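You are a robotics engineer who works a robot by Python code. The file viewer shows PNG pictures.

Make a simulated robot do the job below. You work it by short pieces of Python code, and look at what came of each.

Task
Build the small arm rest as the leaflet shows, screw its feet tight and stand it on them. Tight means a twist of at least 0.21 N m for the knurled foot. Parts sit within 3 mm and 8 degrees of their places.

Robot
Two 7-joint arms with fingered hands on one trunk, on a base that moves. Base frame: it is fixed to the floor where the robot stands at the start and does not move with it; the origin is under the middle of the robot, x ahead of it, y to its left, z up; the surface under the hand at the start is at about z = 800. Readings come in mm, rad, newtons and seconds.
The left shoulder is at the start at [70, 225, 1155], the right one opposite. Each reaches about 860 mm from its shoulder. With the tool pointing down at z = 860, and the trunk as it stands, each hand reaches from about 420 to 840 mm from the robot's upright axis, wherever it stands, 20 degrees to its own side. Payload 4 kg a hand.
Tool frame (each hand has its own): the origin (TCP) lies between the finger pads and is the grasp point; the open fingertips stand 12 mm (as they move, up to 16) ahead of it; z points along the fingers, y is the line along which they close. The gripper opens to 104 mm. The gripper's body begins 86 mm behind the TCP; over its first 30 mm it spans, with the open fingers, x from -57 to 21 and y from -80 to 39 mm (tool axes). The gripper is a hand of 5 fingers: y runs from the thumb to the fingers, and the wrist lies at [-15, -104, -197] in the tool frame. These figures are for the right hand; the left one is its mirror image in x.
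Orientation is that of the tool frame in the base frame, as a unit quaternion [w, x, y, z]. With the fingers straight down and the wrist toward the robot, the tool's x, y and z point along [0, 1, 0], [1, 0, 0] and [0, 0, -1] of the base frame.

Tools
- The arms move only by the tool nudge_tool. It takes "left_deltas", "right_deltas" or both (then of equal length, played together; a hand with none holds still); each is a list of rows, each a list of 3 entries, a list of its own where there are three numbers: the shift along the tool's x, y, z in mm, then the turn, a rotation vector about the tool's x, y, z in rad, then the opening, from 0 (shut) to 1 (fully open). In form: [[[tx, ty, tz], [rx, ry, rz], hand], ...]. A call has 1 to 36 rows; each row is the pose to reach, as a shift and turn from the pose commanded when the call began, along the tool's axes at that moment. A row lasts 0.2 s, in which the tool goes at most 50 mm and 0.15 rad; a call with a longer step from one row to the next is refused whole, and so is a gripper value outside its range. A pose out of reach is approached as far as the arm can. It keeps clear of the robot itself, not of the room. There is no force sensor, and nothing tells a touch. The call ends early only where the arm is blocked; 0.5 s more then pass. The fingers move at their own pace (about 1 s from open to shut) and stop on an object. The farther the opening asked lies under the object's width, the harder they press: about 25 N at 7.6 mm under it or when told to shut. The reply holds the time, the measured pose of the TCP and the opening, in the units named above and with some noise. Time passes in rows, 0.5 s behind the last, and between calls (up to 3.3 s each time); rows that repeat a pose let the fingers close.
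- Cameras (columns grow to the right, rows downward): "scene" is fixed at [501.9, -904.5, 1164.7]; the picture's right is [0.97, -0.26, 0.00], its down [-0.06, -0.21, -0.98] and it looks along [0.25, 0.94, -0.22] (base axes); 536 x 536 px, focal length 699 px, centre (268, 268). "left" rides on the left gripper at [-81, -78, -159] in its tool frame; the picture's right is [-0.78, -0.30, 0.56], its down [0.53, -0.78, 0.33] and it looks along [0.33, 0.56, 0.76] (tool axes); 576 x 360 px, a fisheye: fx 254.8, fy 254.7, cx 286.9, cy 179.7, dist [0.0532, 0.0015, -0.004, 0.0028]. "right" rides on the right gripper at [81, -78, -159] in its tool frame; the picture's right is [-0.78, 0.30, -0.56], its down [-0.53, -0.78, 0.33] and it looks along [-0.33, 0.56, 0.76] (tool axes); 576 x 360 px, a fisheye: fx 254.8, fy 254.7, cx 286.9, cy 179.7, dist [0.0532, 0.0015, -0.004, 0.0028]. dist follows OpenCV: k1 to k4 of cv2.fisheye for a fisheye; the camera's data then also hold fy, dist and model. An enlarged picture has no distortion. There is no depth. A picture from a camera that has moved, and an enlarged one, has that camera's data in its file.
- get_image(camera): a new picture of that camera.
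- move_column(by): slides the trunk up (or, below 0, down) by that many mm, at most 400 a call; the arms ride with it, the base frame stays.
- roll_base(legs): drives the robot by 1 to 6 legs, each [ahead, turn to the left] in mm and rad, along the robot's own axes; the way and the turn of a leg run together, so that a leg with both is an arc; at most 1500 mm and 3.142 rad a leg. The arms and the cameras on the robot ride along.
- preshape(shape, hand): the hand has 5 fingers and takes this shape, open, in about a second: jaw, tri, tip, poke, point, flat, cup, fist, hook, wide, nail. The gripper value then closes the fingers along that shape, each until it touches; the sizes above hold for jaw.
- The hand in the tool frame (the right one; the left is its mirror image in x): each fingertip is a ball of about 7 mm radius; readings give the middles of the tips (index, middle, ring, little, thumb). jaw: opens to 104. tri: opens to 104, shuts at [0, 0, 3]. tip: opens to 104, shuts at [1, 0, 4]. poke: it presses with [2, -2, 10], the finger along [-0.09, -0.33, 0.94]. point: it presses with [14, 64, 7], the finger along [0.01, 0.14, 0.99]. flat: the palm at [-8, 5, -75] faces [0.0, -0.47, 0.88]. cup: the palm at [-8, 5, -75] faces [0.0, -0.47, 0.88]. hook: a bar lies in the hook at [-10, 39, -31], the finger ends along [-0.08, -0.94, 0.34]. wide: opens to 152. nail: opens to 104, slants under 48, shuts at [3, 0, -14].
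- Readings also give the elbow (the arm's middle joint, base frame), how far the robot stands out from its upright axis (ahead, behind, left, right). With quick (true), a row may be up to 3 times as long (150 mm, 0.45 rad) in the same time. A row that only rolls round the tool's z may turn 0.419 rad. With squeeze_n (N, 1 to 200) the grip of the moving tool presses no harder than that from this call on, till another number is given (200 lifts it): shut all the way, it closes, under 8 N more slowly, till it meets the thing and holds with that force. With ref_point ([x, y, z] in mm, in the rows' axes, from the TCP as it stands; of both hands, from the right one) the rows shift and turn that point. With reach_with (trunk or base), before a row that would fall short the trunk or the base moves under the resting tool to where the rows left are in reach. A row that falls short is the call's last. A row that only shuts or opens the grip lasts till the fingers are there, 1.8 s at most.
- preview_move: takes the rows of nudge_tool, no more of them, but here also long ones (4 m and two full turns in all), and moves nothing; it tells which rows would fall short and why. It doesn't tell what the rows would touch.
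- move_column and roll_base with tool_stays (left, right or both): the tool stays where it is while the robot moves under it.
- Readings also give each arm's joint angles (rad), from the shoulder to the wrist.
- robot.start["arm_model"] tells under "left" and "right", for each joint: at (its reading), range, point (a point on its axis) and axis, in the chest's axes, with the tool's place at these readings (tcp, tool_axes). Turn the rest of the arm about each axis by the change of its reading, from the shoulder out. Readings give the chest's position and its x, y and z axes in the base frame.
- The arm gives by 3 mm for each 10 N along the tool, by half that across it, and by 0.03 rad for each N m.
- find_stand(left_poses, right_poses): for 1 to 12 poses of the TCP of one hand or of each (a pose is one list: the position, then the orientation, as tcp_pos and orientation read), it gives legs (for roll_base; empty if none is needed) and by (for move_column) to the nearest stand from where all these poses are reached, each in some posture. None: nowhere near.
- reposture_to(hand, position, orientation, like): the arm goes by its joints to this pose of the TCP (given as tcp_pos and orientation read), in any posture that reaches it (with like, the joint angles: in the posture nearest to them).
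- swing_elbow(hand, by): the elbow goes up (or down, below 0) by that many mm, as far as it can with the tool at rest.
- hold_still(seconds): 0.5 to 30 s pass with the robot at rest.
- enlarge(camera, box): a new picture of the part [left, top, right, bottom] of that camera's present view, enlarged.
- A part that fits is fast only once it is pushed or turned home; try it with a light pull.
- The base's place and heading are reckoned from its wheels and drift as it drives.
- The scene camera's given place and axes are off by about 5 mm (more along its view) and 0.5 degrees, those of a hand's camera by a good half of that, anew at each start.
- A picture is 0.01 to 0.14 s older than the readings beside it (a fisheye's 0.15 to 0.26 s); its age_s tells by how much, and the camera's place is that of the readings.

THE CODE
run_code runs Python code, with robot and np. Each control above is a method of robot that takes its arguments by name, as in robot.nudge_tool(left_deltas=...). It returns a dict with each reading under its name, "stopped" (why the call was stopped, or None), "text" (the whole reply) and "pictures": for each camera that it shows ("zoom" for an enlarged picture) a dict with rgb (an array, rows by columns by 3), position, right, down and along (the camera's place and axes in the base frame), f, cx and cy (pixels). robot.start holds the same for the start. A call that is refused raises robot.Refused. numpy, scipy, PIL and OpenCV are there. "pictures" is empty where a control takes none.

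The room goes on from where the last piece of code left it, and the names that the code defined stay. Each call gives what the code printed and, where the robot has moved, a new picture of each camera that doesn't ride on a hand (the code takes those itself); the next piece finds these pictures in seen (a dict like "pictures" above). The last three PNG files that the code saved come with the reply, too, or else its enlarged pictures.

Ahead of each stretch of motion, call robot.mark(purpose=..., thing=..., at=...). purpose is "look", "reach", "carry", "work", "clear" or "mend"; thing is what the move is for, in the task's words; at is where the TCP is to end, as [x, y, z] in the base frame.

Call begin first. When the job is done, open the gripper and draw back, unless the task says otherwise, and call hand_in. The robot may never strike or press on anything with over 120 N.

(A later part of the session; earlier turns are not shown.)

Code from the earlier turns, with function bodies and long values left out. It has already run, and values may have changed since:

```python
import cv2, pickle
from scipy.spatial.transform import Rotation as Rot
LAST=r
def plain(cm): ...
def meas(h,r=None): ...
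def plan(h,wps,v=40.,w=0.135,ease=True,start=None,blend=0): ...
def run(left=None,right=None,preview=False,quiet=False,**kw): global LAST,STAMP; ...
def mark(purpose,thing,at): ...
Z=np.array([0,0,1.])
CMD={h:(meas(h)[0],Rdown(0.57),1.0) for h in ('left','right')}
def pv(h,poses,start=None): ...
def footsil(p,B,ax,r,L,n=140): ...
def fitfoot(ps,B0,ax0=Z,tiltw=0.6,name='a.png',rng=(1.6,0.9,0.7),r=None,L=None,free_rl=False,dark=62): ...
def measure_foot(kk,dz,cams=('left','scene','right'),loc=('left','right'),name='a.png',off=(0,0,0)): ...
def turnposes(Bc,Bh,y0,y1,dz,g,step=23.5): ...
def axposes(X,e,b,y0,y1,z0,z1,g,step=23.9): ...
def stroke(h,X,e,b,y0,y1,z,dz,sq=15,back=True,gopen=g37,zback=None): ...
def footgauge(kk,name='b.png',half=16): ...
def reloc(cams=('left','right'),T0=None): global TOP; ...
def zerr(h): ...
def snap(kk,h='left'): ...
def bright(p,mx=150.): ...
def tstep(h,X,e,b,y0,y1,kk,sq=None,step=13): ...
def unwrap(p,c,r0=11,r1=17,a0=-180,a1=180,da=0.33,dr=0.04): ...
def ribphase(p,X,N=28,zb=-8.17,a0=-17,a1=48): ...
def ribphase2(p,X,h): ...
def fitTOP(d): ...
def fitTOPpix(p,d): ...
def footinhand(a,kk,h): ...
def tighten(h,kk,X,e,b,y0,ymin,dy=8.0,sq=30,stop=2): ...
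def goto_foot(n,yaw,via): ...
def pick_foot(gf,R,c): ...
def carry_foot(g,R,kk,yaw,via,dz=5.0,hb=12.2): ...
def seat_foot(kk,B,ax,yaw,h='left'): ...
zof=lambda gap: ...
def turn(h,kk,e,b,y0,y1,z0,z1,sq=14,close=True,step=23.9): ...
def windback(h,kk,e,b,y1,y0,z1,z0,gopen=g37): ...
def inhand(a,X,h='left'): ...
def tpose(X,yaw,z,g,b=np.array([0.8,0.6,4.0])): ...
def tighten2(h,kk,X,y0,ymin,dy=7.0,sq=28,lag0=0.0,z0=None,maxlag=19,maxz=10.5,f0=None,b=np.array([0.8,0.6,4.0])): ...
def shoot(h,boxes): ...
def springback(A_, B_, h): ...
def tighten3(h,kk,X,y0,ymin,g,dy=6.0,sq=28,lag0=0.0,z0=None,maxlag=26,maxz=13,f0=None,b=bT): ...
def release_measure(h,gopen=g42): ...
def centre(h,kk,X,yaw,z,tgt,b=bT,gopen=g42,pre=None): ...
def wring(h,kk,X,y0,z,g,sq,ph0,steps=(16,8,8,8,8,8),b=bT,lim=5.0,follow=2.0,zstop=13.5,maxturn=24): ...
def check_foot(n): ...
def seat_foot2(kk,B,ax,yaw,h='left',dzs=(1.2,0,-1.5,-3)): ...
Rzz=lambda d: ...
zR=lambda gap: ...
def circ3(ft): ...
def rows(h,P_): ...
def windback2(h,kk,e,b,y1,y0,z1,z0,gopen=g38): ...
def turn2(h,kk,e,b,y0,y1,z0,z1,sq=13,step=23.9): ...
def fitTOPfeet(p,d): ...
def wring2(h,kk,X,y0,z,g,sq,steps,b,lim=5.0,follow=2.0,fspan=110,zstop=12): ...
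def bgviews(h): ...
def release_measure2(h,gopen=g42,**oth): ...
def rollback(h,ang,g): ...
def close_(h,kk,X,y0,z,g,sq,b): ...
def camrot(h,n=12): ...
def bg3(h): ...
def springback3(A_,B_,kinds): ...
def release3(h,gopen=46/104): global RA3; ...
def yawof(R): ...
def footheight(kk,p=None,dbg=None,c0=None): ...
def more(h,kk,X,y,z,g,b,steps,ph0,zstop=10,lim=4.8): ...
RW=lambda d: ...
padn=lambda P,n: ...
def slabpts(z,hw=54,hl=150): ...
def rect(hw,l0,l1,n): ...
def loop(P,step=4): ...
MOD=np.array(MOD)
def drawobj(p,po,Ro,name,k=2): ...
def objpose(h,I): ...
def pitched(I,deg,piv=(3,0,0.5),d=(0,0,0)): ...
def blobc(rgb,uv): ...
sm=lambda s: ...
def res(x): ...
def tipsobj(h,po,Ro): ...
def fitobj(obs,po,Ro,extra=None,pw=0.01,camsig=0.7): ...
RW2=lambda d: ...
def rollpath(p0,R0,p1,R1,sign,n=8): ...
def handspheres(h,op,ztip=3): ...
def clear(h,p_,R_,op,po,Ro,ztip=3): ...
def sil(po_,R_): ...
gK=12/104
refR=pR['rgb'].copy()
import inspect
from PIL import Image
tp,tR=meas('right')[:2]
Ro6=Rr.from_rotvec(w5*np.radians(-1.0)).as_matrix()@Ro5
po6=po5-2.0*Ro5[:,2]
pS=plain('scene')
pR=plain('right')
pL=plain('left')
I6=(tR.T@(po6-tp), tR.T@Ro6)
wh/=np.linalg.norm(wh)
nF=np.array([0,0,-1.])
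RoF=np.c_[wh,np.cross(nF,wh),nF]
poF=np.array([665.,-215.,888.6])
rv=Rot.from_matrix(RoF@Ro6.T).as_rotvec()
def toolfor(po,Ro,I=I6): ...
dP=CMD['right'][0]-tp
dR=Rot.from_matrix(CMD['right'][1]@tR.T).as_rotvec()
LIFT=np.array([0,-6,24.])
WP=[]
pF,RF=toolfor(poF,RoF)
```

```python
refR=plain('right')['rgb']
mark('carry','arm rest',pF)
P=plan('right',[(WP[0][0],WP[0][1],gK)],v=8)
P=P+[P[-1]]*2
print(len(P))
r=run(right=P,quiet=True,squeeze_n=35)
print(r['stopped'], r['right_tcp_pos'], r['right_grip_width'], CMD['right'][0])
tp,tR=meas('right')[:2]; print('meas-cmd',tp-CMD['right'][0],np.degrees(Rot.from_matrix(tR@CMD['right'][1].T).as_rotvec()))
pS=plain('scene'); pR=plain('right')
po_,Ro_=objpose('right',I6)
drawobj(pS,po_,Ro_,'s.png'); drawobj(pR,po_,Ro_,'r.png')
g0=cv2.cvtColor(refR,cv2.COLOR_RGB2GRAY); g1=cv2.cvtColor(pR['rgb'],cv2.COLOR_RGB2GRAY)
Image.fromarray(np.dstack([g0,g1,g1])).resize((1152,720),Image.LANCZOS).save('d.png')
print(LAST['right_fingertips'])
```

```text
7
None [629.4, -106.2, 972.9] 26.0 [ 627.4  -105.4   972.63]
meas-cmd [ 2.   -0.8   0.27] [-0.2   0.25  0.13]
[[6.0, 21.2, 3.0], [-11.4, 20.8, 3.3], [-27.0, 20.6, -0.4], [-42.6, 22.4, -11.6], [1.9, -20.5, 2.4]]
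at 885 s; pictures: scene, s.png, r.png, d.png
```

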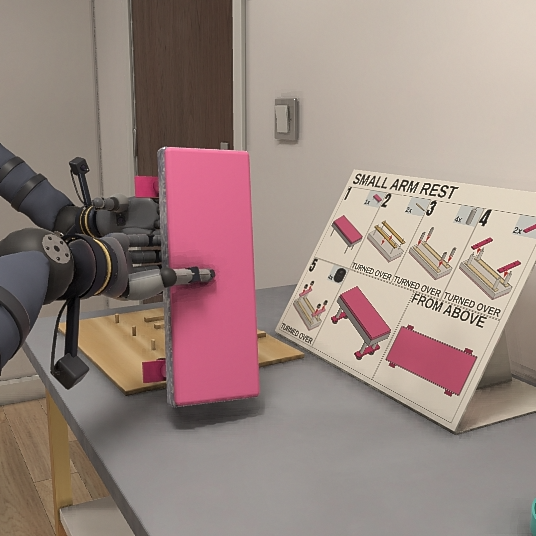

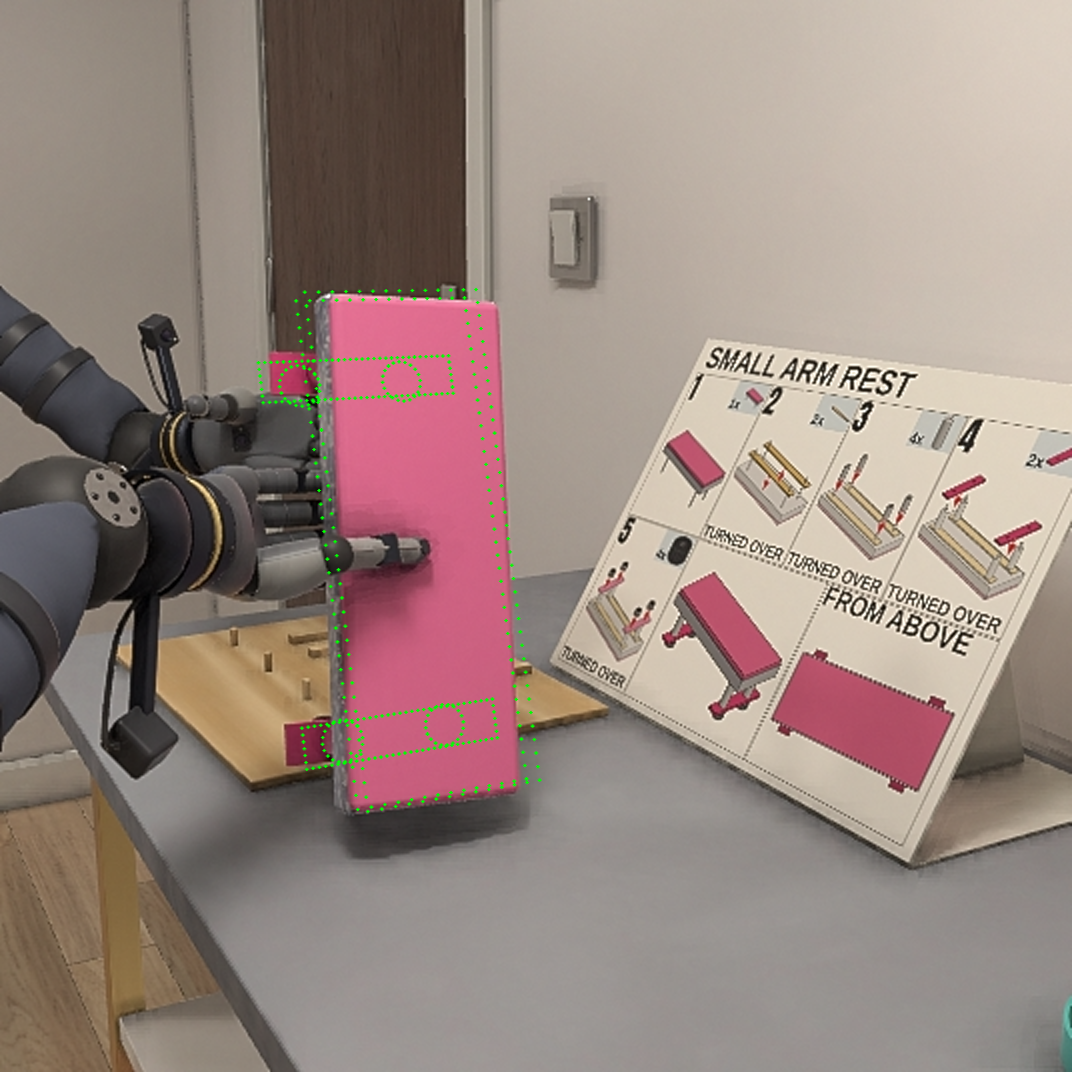

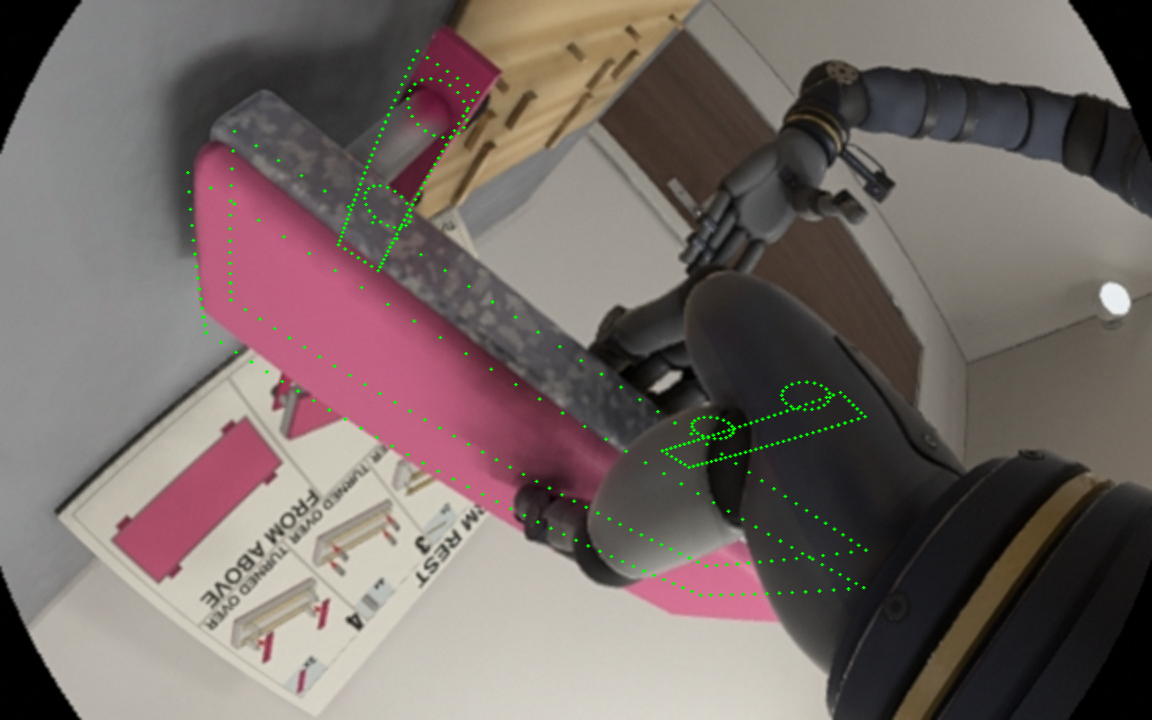

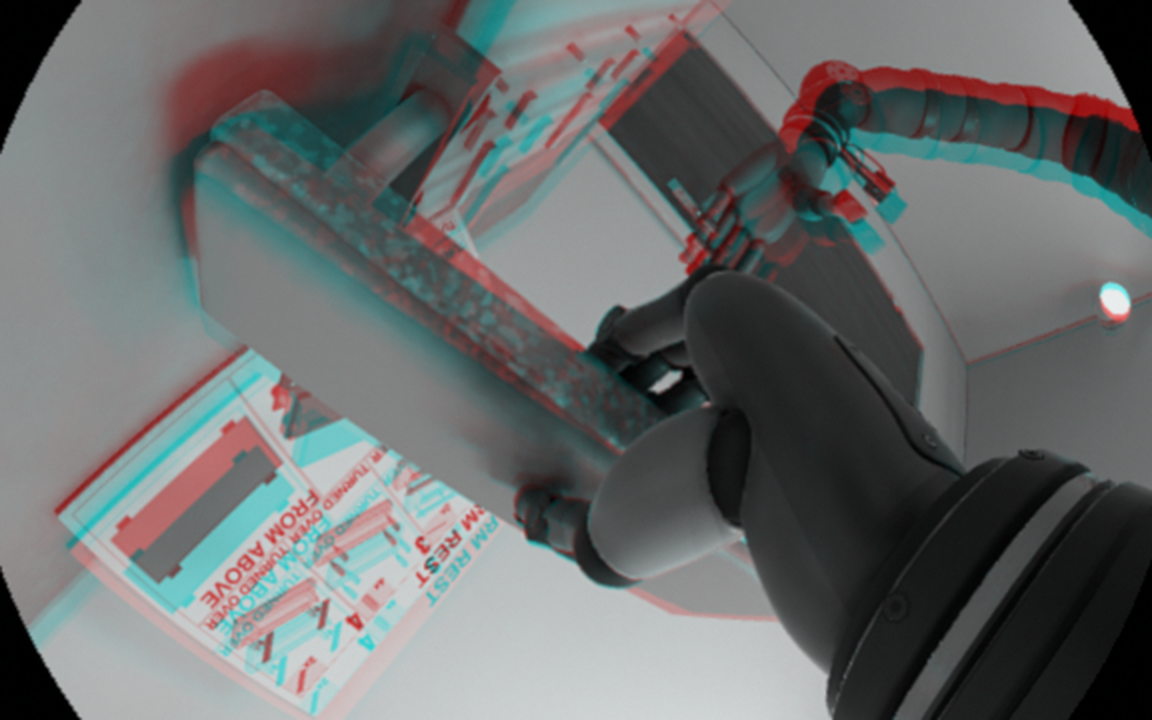

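```python
old=pR['rgb']; oldS=pS['rgb']
pS=plain('scene'); pR=plain('right'); pL=plain('left')
def flow(a,b,pts,win=21):
    ga=cv2.cvtColor(a,cv2.COLOR_RGB2GRAY); gb=cv2.cvtColor(b,cv2.COLOR_RGB2GRAY)
    p0=np.array(pts,np.float32).reshape(-1,1,2); p1,st,e=cv2.calcOpticalFlowPyrLK(ga,gb,p0,None,winSize=(win,win),maxLevel=2)
    return (p1-p0).reshape(-1,2)
print(np.round(flow(old,pR['rgb'],[(128,60),(160,90),(200,120),(250,160)]),2))
print(np.round(flow(oldS,pS['rgb'],[(160,150),(247,153),(170,402),(258,395)]),2))
Image.fromarray(pS['rgb']).resize((1072,1072),Image.LANCZOS).save('s.png')
Image.fromarray(pR['rgb']).resize((1152,720),Image.LANCZOS).save('r.png')
drawobj(pL,po_,Ro_,'l.png')
```

```text
[[-0.01 -0.27]
 [ 0.48  0.09]
 [ 0.17  0.12]
 [-0.09  0.3 ]]
[[ 0.   -0.  ]
 [ 0.01 -0.01]
 [-0.   -0.01]
 [ 0.   -0.  ]]
at 885 s; pictures: s.png, r.png, l.png
```

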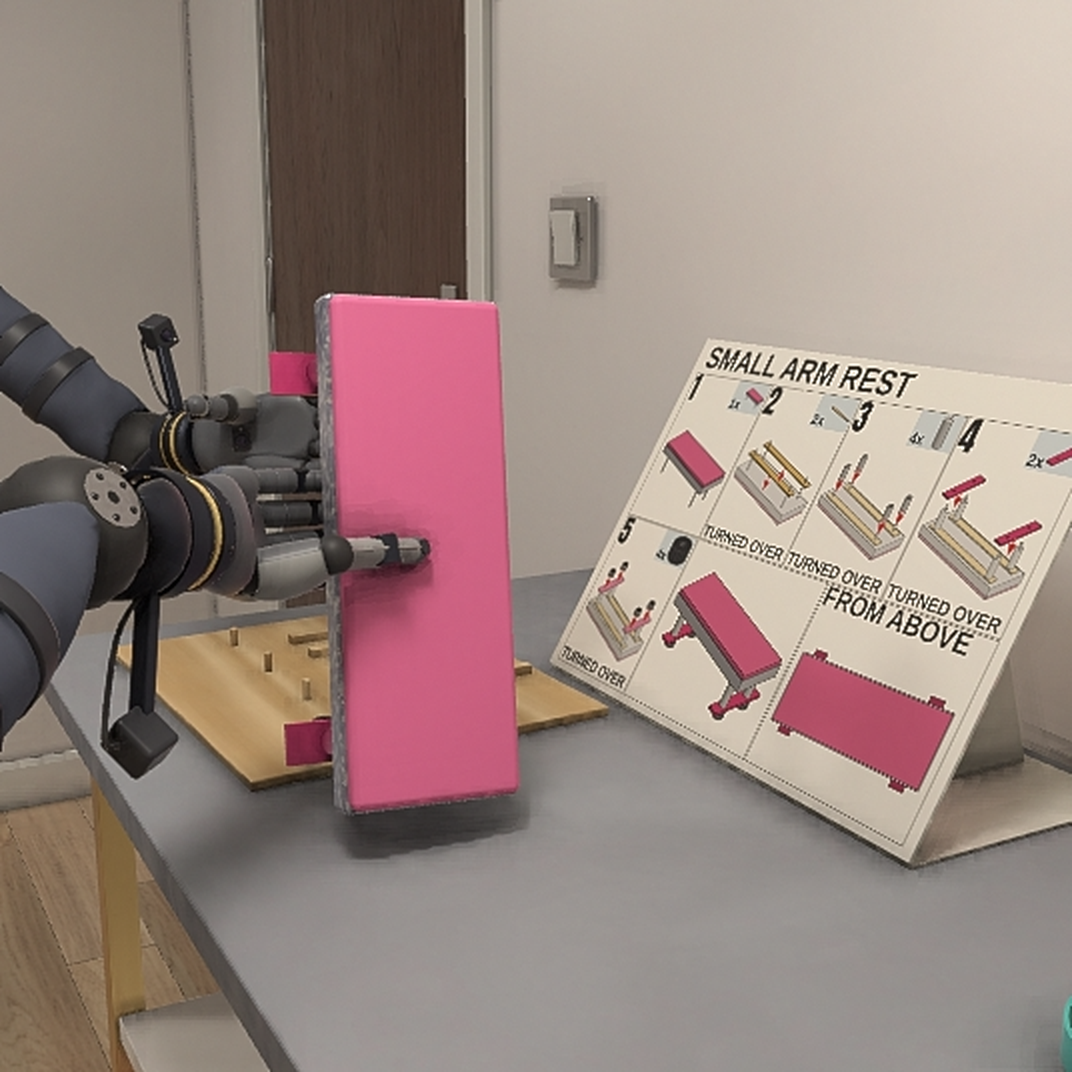

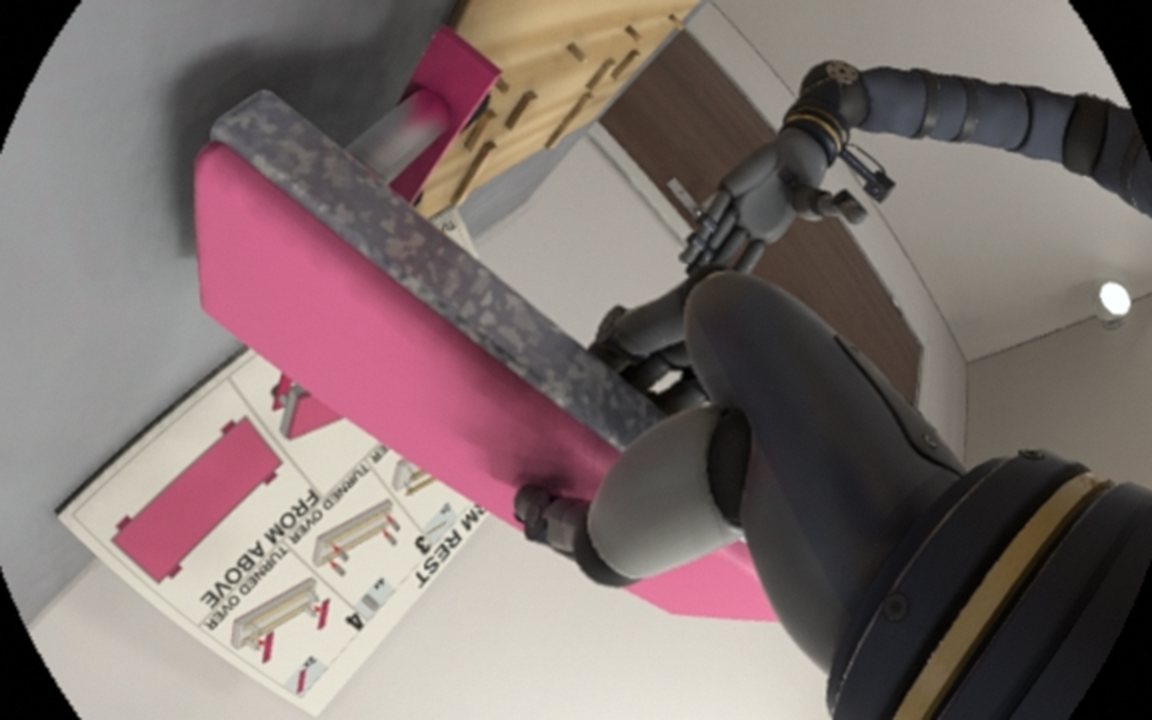

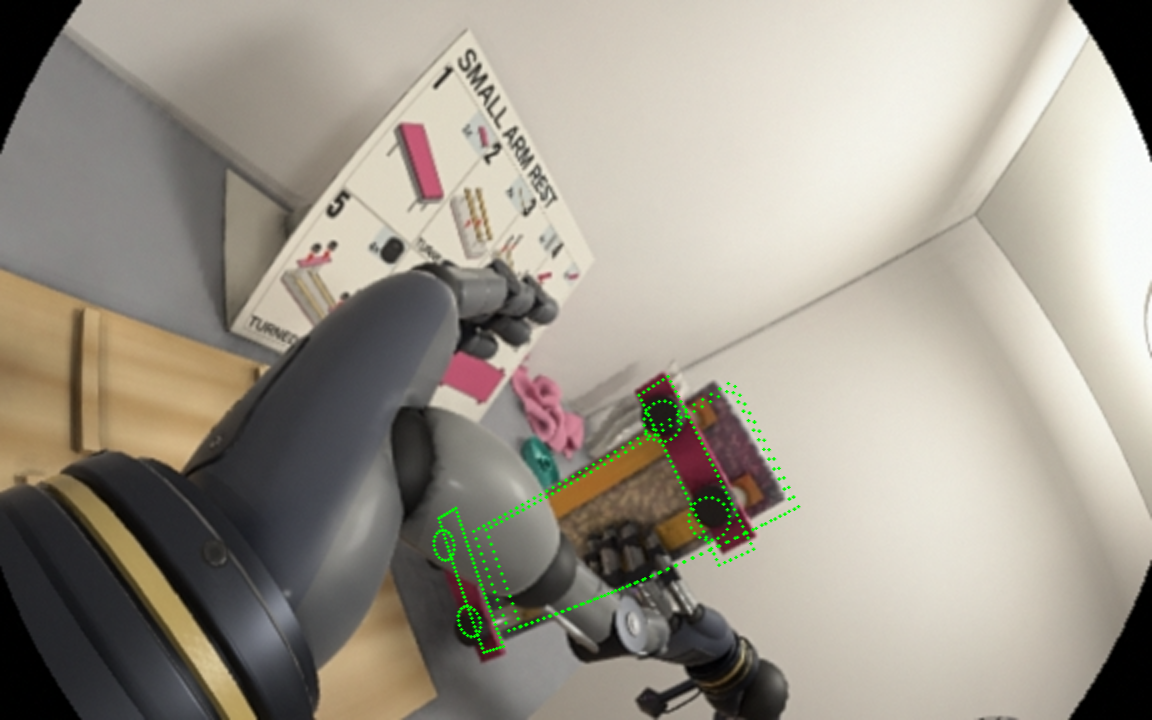

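```python
pl=MOD[np.abs(MOD[:,2]-71)<4]; print(np.unique(np.round(MOD[:,2],1)), pl[:,1].max(), pl[pl[:,1]>0][:,1].min())
ft=MOD[MOD[:,2]>80]; fw=ft[ft[:,0]>0][:,0].mean(); print('foot w',fw)
hw=pl[:,1].max()-114.7
obs=[(pS,(-64.3,-114.7-hw,70),(271,352),1),(pS,(-64.3,-114.7+hw,70),(271,395),1),
     (pS,(-64.3,114.7-hw,70),(285,724),1),(pS,(-64.3,114.7+hw,70),(287,766),1),
     (pS,(52,-148,-18),(496,302),0.7),(pS,(52,148,-18),(519,792),0.7),
     (pS,(-53,-149,10),(315,301),0.7),(pS,(-53,149,10),(334,803),0.7),
     (pL,(fw,-114.7,85),(663,418),0.7),(pL,(-fw,-114.7,85),(709,511),0.7),(pL,(-fw,114.7,84),(468,628),0.4),
     (pR,(-64.3,114.7+hw,70),(445,26),0.8),(pR,(-64.3,114.7-hw,71),(500,72),0.8),(pR,(-53,149,11),(265,90),0.8),(pR,(-53,149,-11),(211,132),0.8)]
po7,Ro7=fitobj(obs,po_,Ro_)
tp,tR=meas('right')[:2]; I7=(tR.T@(po7-tp),tR.T@Ro7)
print(I6[0],I7[0],np.degrees(Rot.from_matrix(I7[1]@I6[1].T).as_rotvec()))
print(tipsobj('right',po7,Ro7), (po7+MOD@Ro7.T)[:,2].min()-802)
drawobj(pS,po7,Ro7,'s.png'); drawobj(pR,po7,Ro7,'r.png'); drawobj(pL,po7,Ro7,'l.png')
```

```text
[-10.    9.   71.   86.6] 127.4 102.0
foot w 34.9
[-1.   1.1 -4.7 39.9 74.7 -1.7 -0.5  0.5 -0.8 -0.2] [-0.8  1.5  0.3 -0.1  0.2 -0.7  0.1 -1.1 -0.1 -0.5  0.5  0.1 -0.3 -0.2  1.1  2.3 -1.6 -0.5  1.4 -0.8  1.   1.7  0.3  0.5  1.1  0.5 -0.  -0.4 -0.9 -0.5]
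[-3.06  3.5  11.95] [ 1.02  6.14 11.25] [-1.05  3.59  3.09]
[[ -7.6   6.1  15. ]
 [ -8.4 -11.3  15.3]
 [-13.  -26.6  15.9]
 [-25.1 -41.4  18.5]
 [ -9.4   0.3 -26.5]] 17.411037805458363
at 885 s; pictures: s.png, r.png, l.png
```

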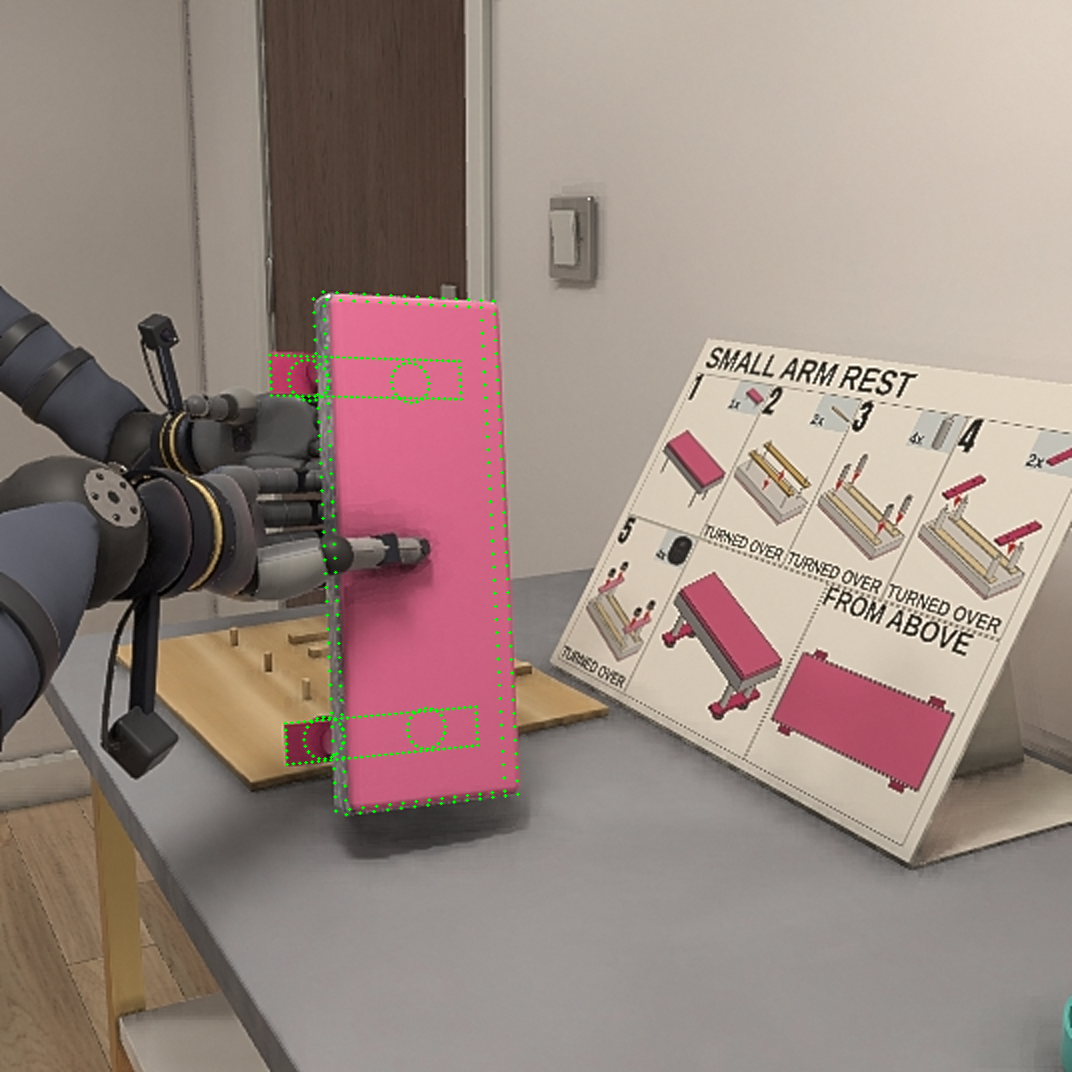

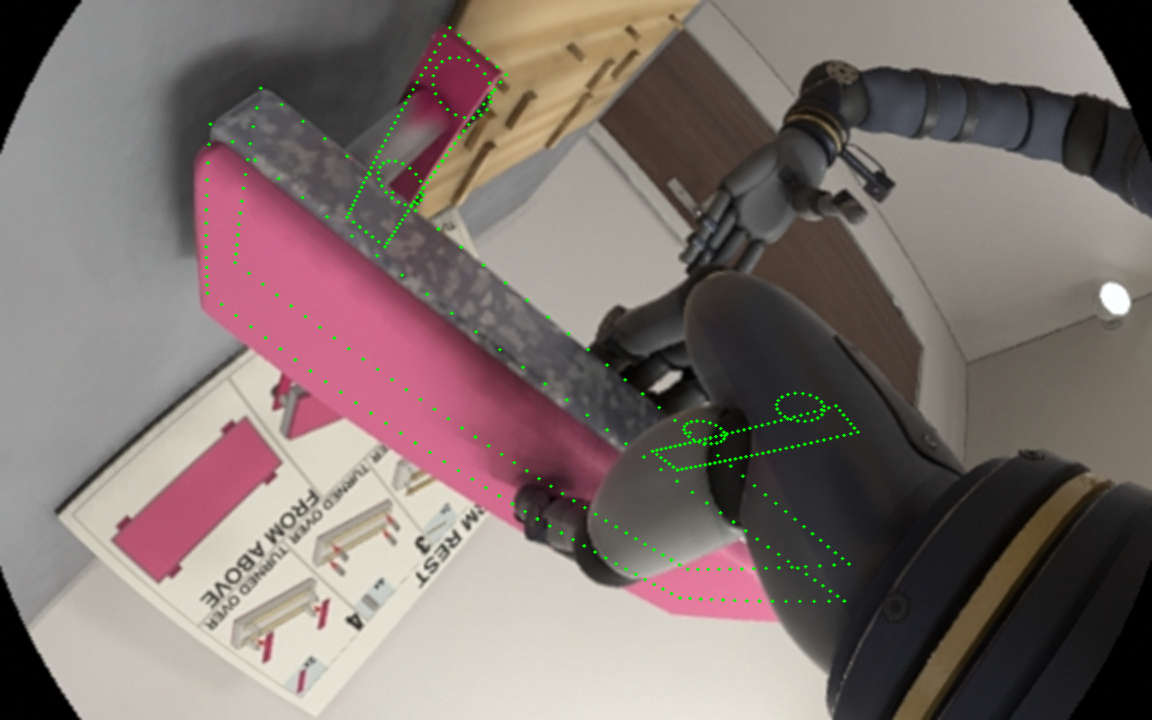

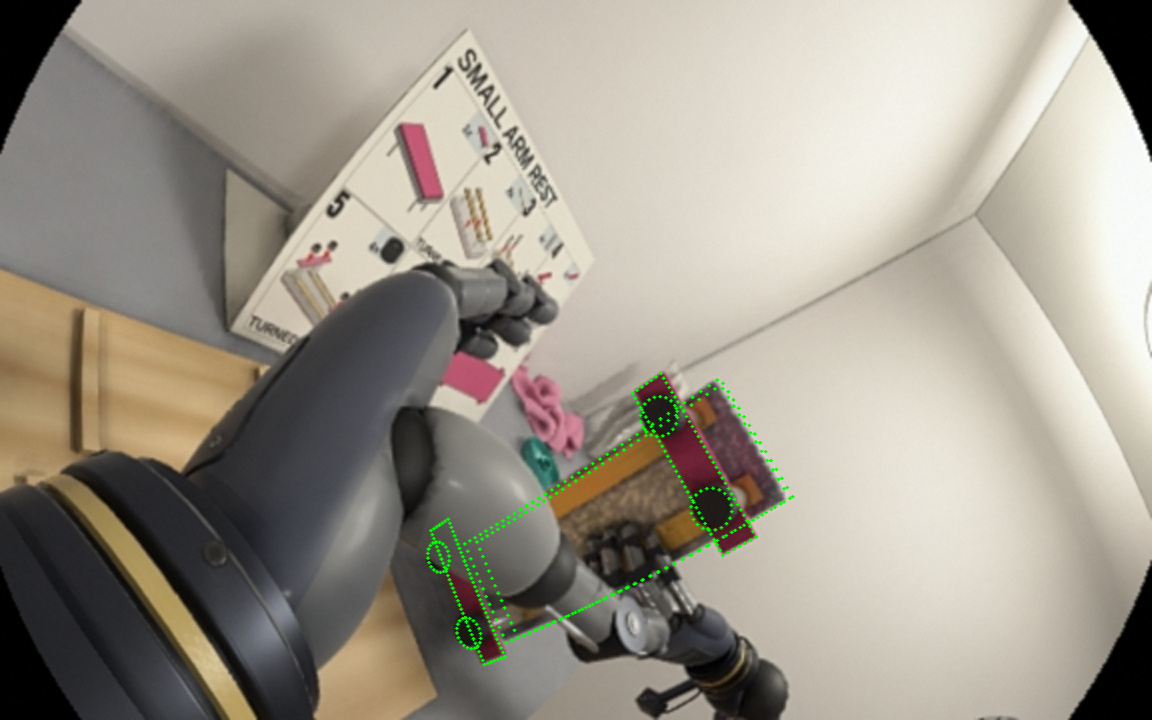

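```python
# final tool pose: keep the tool's heading, the object level
RoF7=RF@I7[1]; k=np.cross(RoF7[:,2],nF); RoF7=Rot.from_rotvec(k/np.linalg.norm(k)*np.arcsin(np.linalg.norm(k))).as_matrix()@RoF7
print(RoF7)
rv=Rot.from_matrix(RoF7@Ro7.T).as_rotvec(); print(np.degrees(np.linalg.norm(rv)))
WP=[]
for s in np.linspace(0,1,9)[1:]:
    Ro_=Rot.from_rotvec(rv*s).as_matrix()@Ro7
    xy=po7[:2]*(1-s)+poF[:2]*s
    low=(MOD@Ro_.T)[:,2].min()
    z=802+ (17.4*(1-s)+17*s) +9*np.sin(np.pi*s) - low
    po_=np.r_[xy,z]; p_,R_=toolfor(po_,Ro_,I7); WP.append((p_,R_))
    print(round(s,2),np.round(po_),'tcp',np.round(p_),np.round(clear('right',p_,R_,27,po_,Ro_),1))
P=plan('right',[(p_,R_,gK) for p_,R_ in WP],v=14,w=0.09,blend=0)
print(len(P))
st=[CMD['right']]+P
print(np.round([np.linalg.norm(b[0]-a[0]) for a,b in zip(st,st[1:])],1))
print(np.round([np.linalg.norm(Rot.from_matrix(b[1]@a[1].T).as_rotvec()) for a,b in zip(st,st[1:])],3))
```

```text
[[ 0.99  0.14 -0.  ]
 [ 0.14 -0.99  0.  ]
 [-0.   -0.   -1.  ]]
75.00849870529588
0.12 [ 643. -113.  977.] tcp [ 632. -120.  981.] [ -6.8 111.1]
0.25 [ 646. -128.  982.] tcp [ 636. -134.  987.] [ -6.8 135. ]
0.38 [ 649. -142.  982.] tcp [ 639. -148.  987.] [ -6.8 143.6]
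0.5 [ 652. -157.  976.] tcp [ 642. -162.  982.] [ -6.8 135.4]
0.62 [ 655. -171.  965.] tcp [ 645. -175.  971.] [ -6.8 122.6]
0.75 [ 659. -186.  949.] tcp [ 648. -189.  955.] [ -6.8 105.6]
0.88 [ 662. -200.  929.] tcp [ 651. -202.  935.] [-6.8 85.1]
1.0 [ 665. -215.  906.] tcp [ 654. -216.  911.] [-6.8 59.8]
16
[ 4.7  9.4  8.7  8.3  7.7  7.6  8.   8.1  9.5  9.8 11.3 12.  13.2 13.5 13.7  6.9]
[0.04 0.09 0.09 0.09 0.09 0.09 0.09 0.09 0.09 0.09 0.09 0.09 0.09 0.09 0.08 0.04]
at 885 s; pictures: none, as the robot has not moved
```

```python
pF7,RF7=toolfor(poF,RoF7,I7)
mark('carry','arm rest',pF7)
r=run(right=P+[P[-1]]*2,quiet=True,squeeze_n=35)
print(r['stopped'], r['right_tcp_pos'], r['right_grip_width'], CMD['right'][0])
tp,tR=meas('right')[:2]; print('meas-cmd',tp-CMD['right'][0],np.degrees(Rot.from_matrix(tR@CMD['right'][1].T).as_rotvec()))
pS=plain('scene'); pR=plain('right'); pL=plain('left')
po_,Ro_=objpose('right',I7)
drawobj(pS,po_,Ro_,'s.png'); drawobj(pR,po_,Ro_,'r.png'); drawobj(pL,po_,Ro_,'l.png')
print(LAST['right_fingertips'])
```

```text
None [654.2, -218.1, 911.0] 26.1 [ 653.61 -215.98  911.48]
meas-cmd [ 0.59 -2.12 -0.48] [-0.01  0.01 -0.37]
[[6.3, 22.5, 3.3], [-11.5, 21.5, 3.6], [-28.3, 21.6, 0.4], [-42.9, 24.4, -11.7], [0.6, -19.5, 1.7]]
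at 889 s; pictures: scene, s.png, r.png, l.png
```

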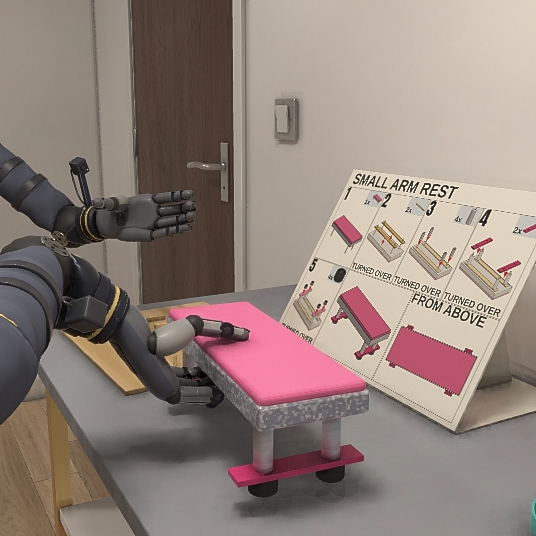

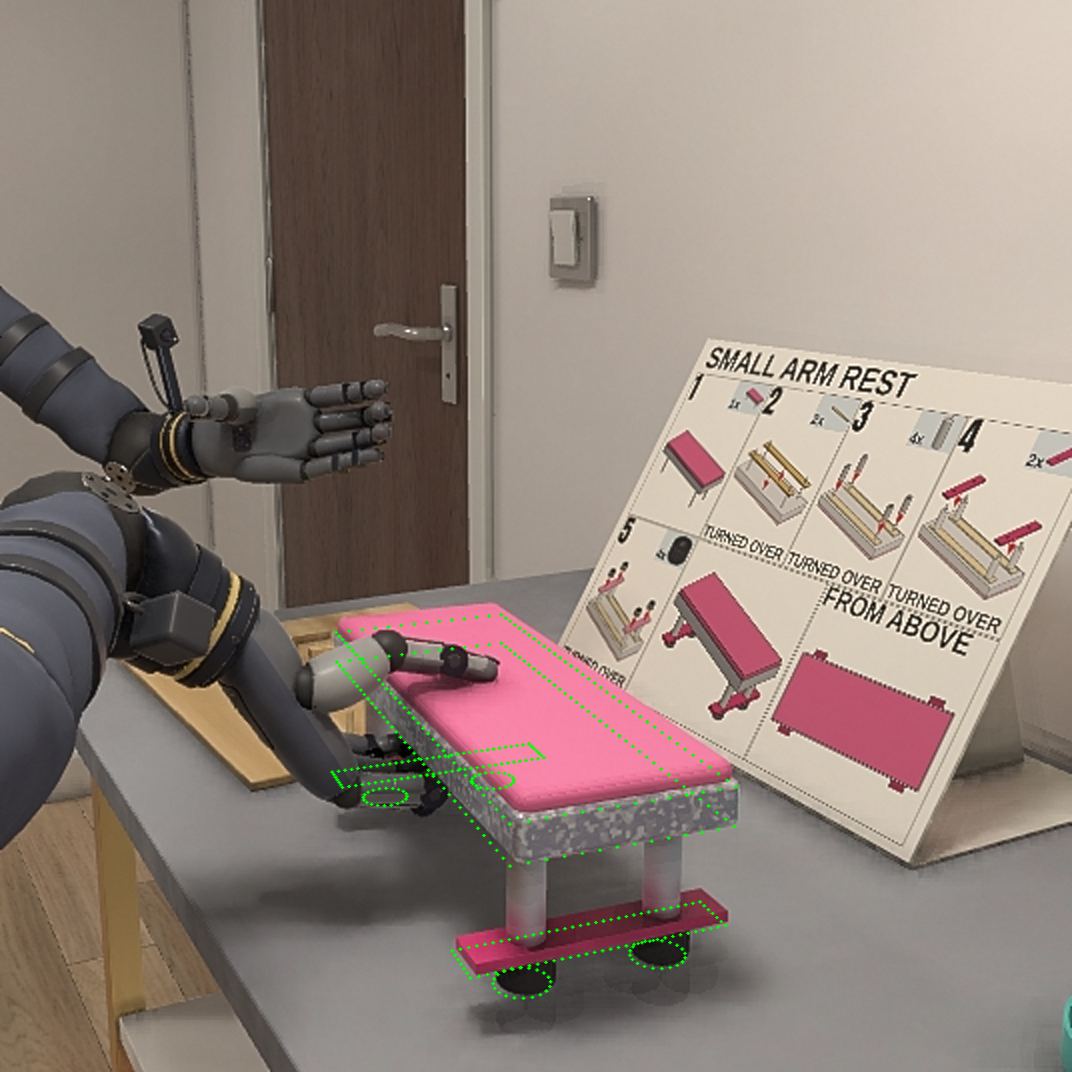

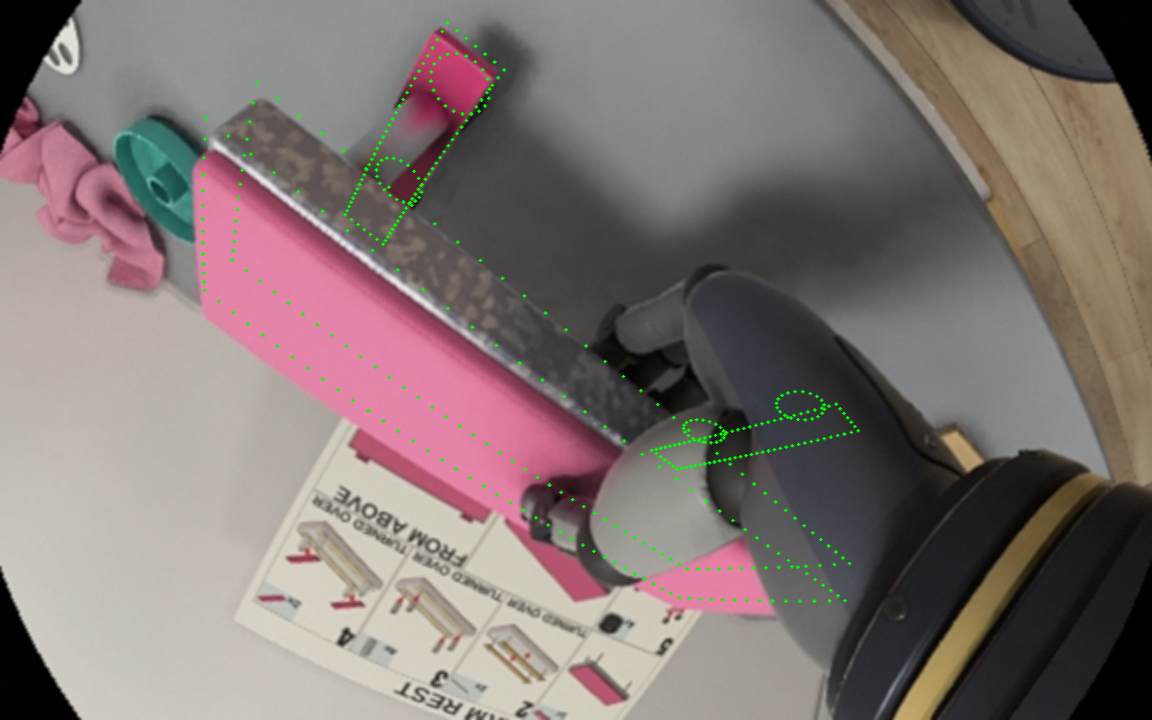

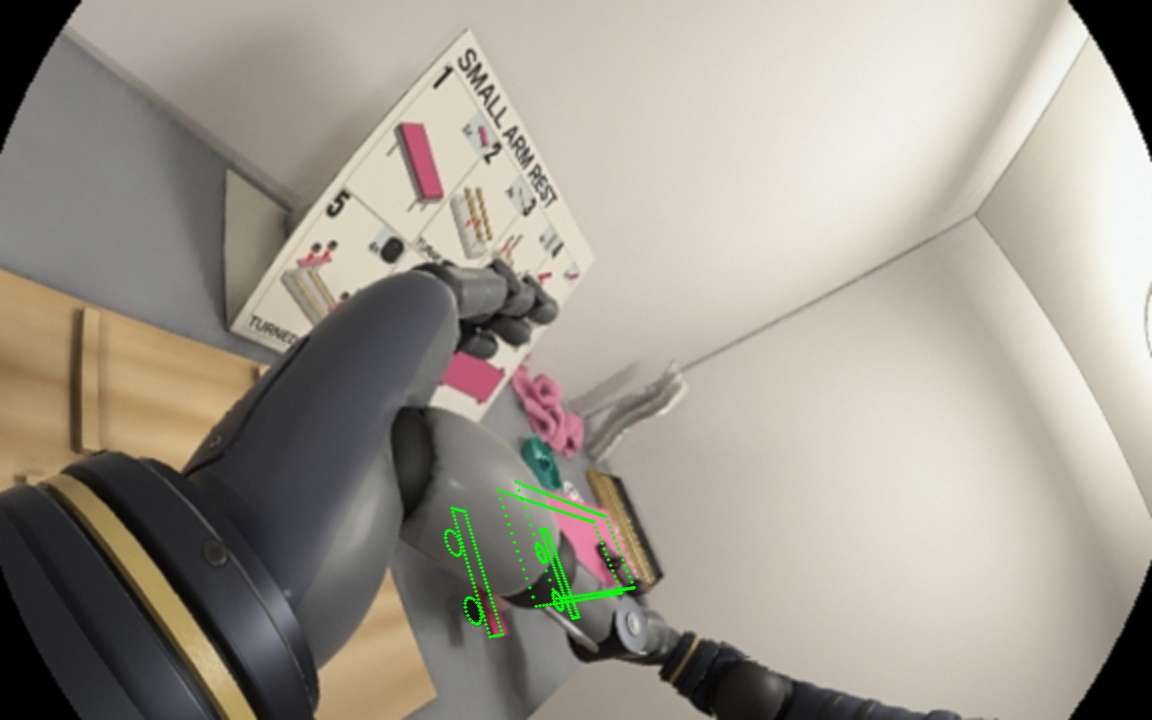

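```python
p0,R0=CMD['right'][:2]
pD=p0-Z*19.5
mark('carry','arm rest',pD)
P=[(p0-Z*d,R0,gK) for d in (3,8,12,15,17,18.5,19.5,19.5,19.5)]
r=run(right=P,quiet=True,squeeze_n=35)
print(r['stopped'], r['right_tcp_pos'], r['right_grip_width'], CMD['right'][0])
tp,tR=meas('right')[:2]; print('meas-cmd',tp-CMD['right'][0],np.degrees(Rot.from_matrix(tR@CMD['right'][1].T).as_rotvec()))
print(LAST['right_fingertips'])
pS=plain('scene'); pR=plain('right'); pL=plain('left')
Image.fromarray(pR['rgb']).resize((1152,720),Image.LANCZOS).save('r.png')
z1=robot.enlarge(camera='scene',box=[150,330,390,536])['pictures']['zoom']; Image.fromarray(z1['rgb']).resize((1080,int(1080*z1['rgb'].shape[0]/z1['rgb'].shape[1])),Image.LANCZOS).save('s.png')
z2=robot.enlarge(camera='left',box=[190,260,290,360])['pictures']['zoom']; Image.fromarray(z2['rgb']).save('l.png')
```

```text
None [653.2, -217.4, 893.8] 26.1 [ 653.61 -215.98  891.98]
meas-cmd [-0.41 -1.42  1.82] [ 0.11 -0.09 -0.36]
[[6.3, 22.5, 3.3], [-11.5, 21.5, 3.6], [-28.3, 21.6, 0.4], [-42.9, 24.4, -11.7], [0.6, -19.5, 1.7]]
at 891 s; pictures: scene, r.png, s.png, l.png
```

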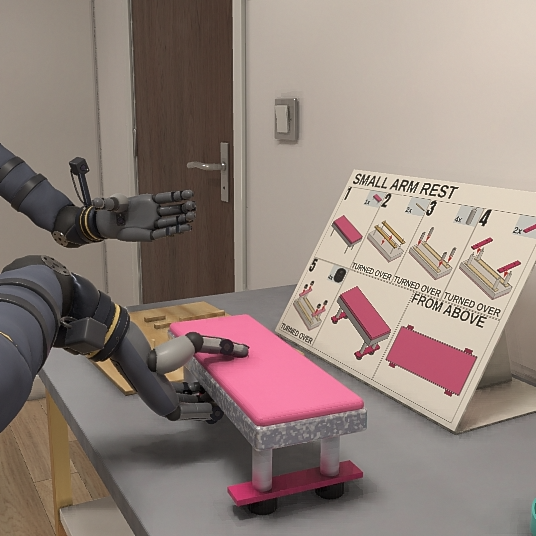

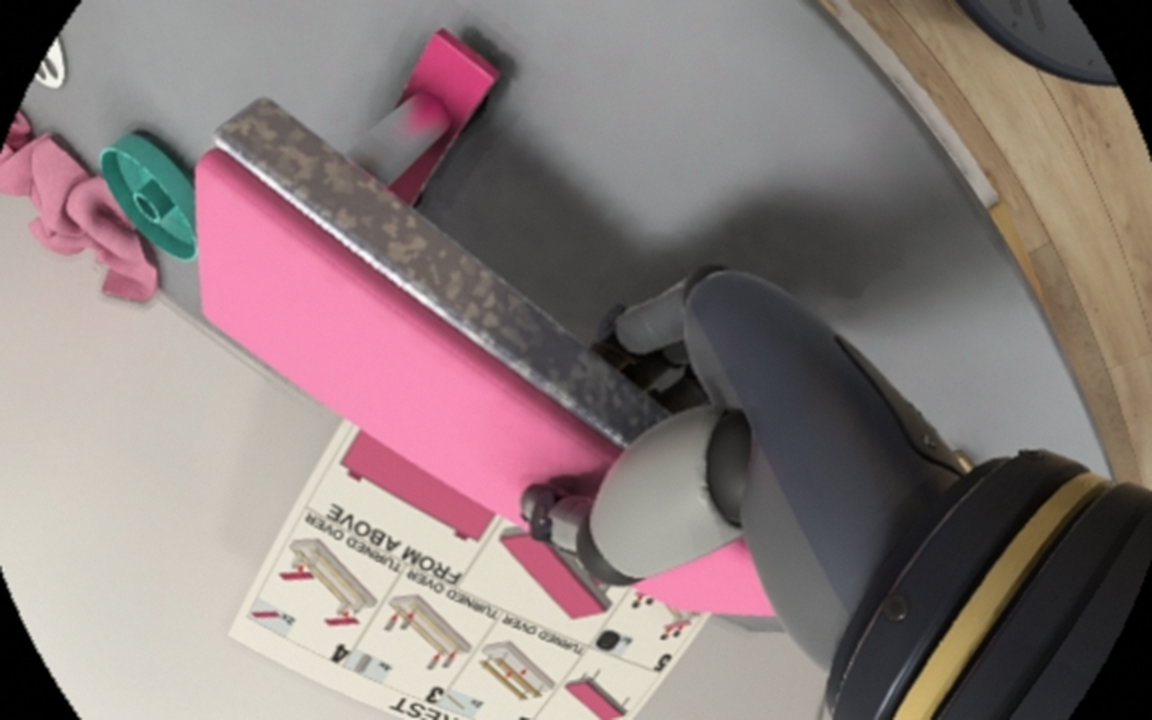

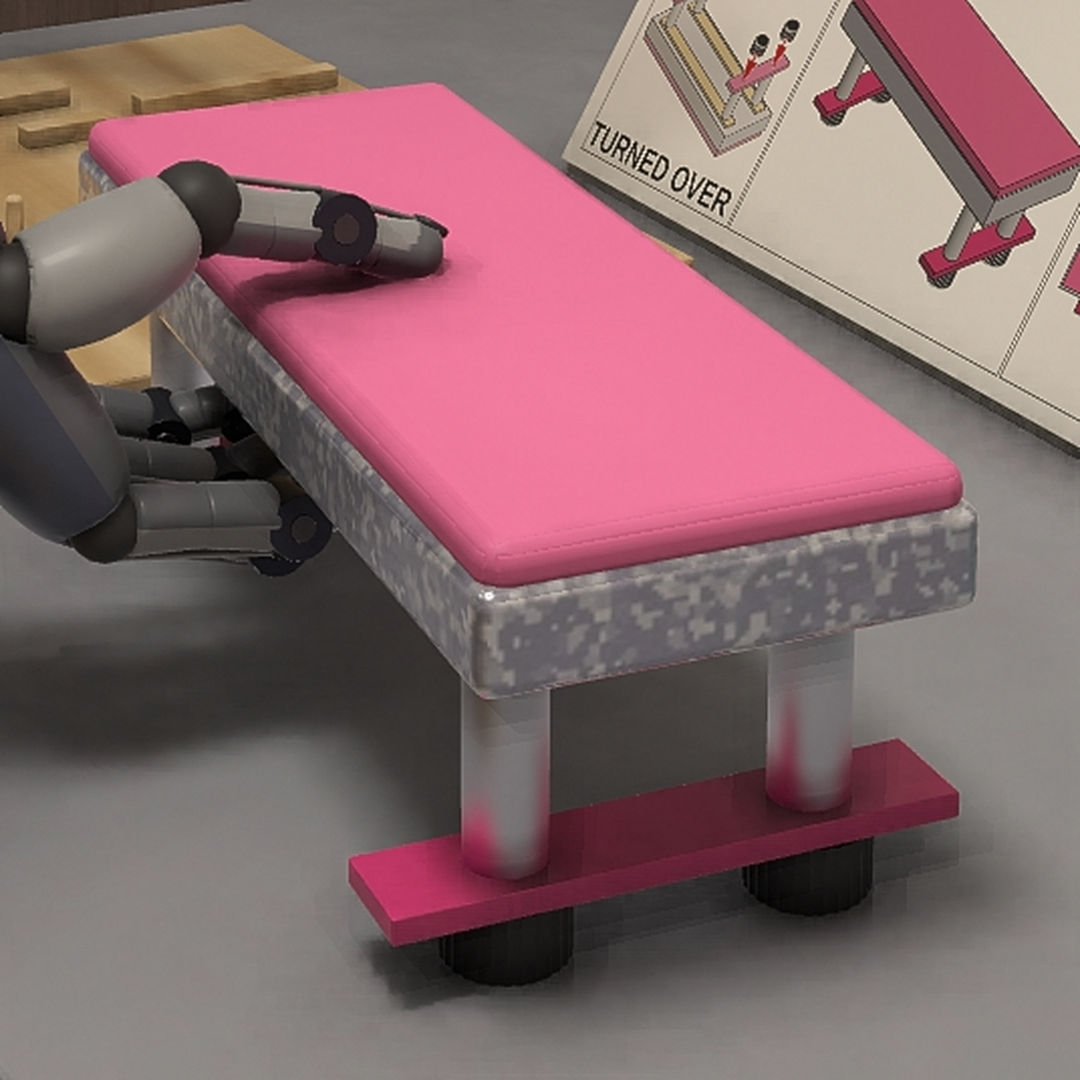

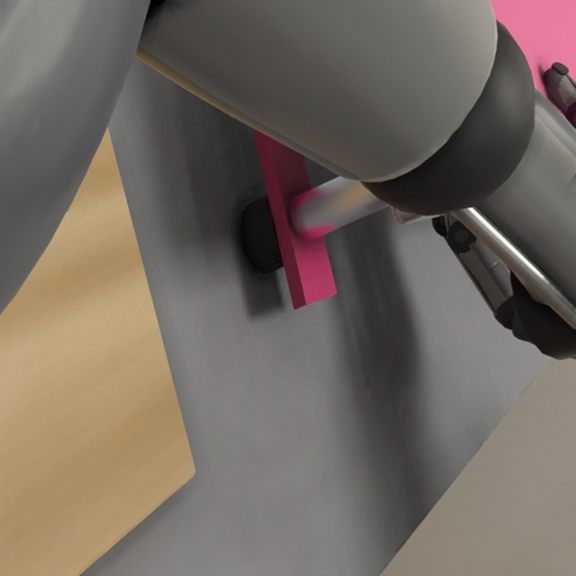

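```python
p0,R0=CMD['right'][:2]; zt=R0[:,2].copy(); zt[2]=0; zt/=np.linalg.norm(zt)
poS,RoS=objpose('right',I7)
gO=74/104
pB=p0-zt*75; pE=p0-zt*125+Z*55
print([np.round(clear('right',p0-zt*d,R0,74,poS,RoS),1).tolist() for d in (0,15,30,45,60,75)], np.round(clear('right',pE,R0,104,poS,RoS),1))
pv('right',[(pB,R0),(pE,R0)])
mark('clear','arm rest',pE)
P=[(p0,R0,gO)]+plan('right',[(pB,R0,gO,18),(pE,R0,1.0,30)],v=25,blend=20,start=(p0,R0,gO))
print(len(P),[np.round(p[0]-p0).tolist()+[round(p[2],2)] for p in P])
```

```text
[[6.7, 27.4], [14.7, 27.4], [16.0, 27.4], [16.2, 27.4], [20.8, 27.4], [28.6, 27.4]] [65.4 67.5]
every row is in reach
9 [[0.0, 0.0, 0.0, 0.71], [-8.0, -2.0, 0.0, 0.71], [-25.0, -5.0, 0.0, 0.71], [-42.0, -8.0, 1.0, 0.71], [-60.0, -12.0, 12.0, 0.71], [-77.0, -15.0, 16.0, 0.72], [-94.0, -19.0, 24.0, 0.83], [-113.0, -23.0, 44.0, 0.94], [-123.0, -25.0, 55.0, 1.0]]
at 891 s; pictures: scene
```

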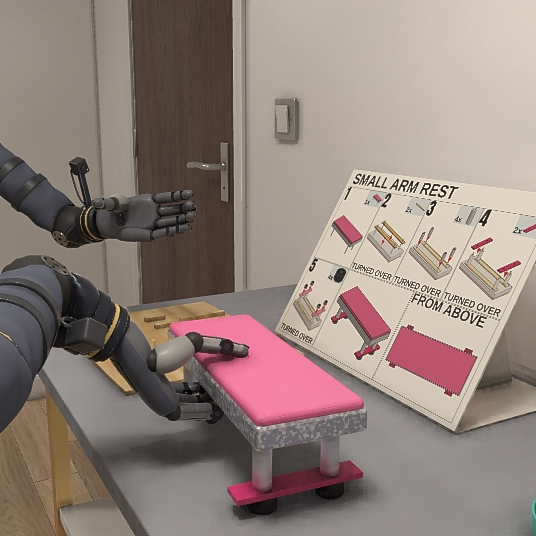

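```python
path=[(0,0,gO),(0,0,gO),(6,0,gO),(20,0,gO),(40,0,gO),(62,0,gO),(83,7,0.78),(101,21,0.87),(115,38,0.95),(123,51,1.0),(125,55,1.0)]
P=[(p0-zt*d+Z*h,R0,g) for d,h,g in path]
print([np.round(clear('right',p[0],R0,p[2]*104,poS,RoS),1).tolist() for p in P])
before=plain('scene')['rgb']
r=run(right=P+[P[-1]],quiet=True)
print(r['stopped'], r['right_tcp_pos'], r['right_grip_width'], r['left_grip_width'])
pS=plain('scene'); pR=plain('right'); pL=plain('left')
print(np.round(flow(before,pS['rgb'],[(257,430),(362,408),(230,490),(362,470),(245,316)]),2))
Image.fromarray(pR['rgb']).resize((1152,720),Image.LANCZOS).save('r.png')
z1=robot.enlarge(camera='scene',box=[150,300,386,536])['pictures']['zoom']; Image.fromarray(z1['rgb']).resize((1072,1072),Image.LANCZOS).save('s.png')
Image.fromarray(pL['rgb']).resize((1152,720),Image.LANCZOS).save('l.png')
```

```text
[[6.7, 27.4], [6.7, 27.4], [9.2, 27.4], [16.0, 27.4], [16.0, 27.4], [21.5, 27.4], [32.1, 30.9], [44.0, 40.2], [55.5, 53.1], [63.4, 63.5], [65.4, 67.5]]
None [530.2, -240.1, 947.0] 99.3 121.5
[[ 1.24 -0.22]
 [ 0.94 -0.52]
 [ 1.3   0.11]
 [ 0.84 -0.34]
 [-0.07 -0.16]]
at 895 s; pictures: scene, r.png, s.png, l.png
```

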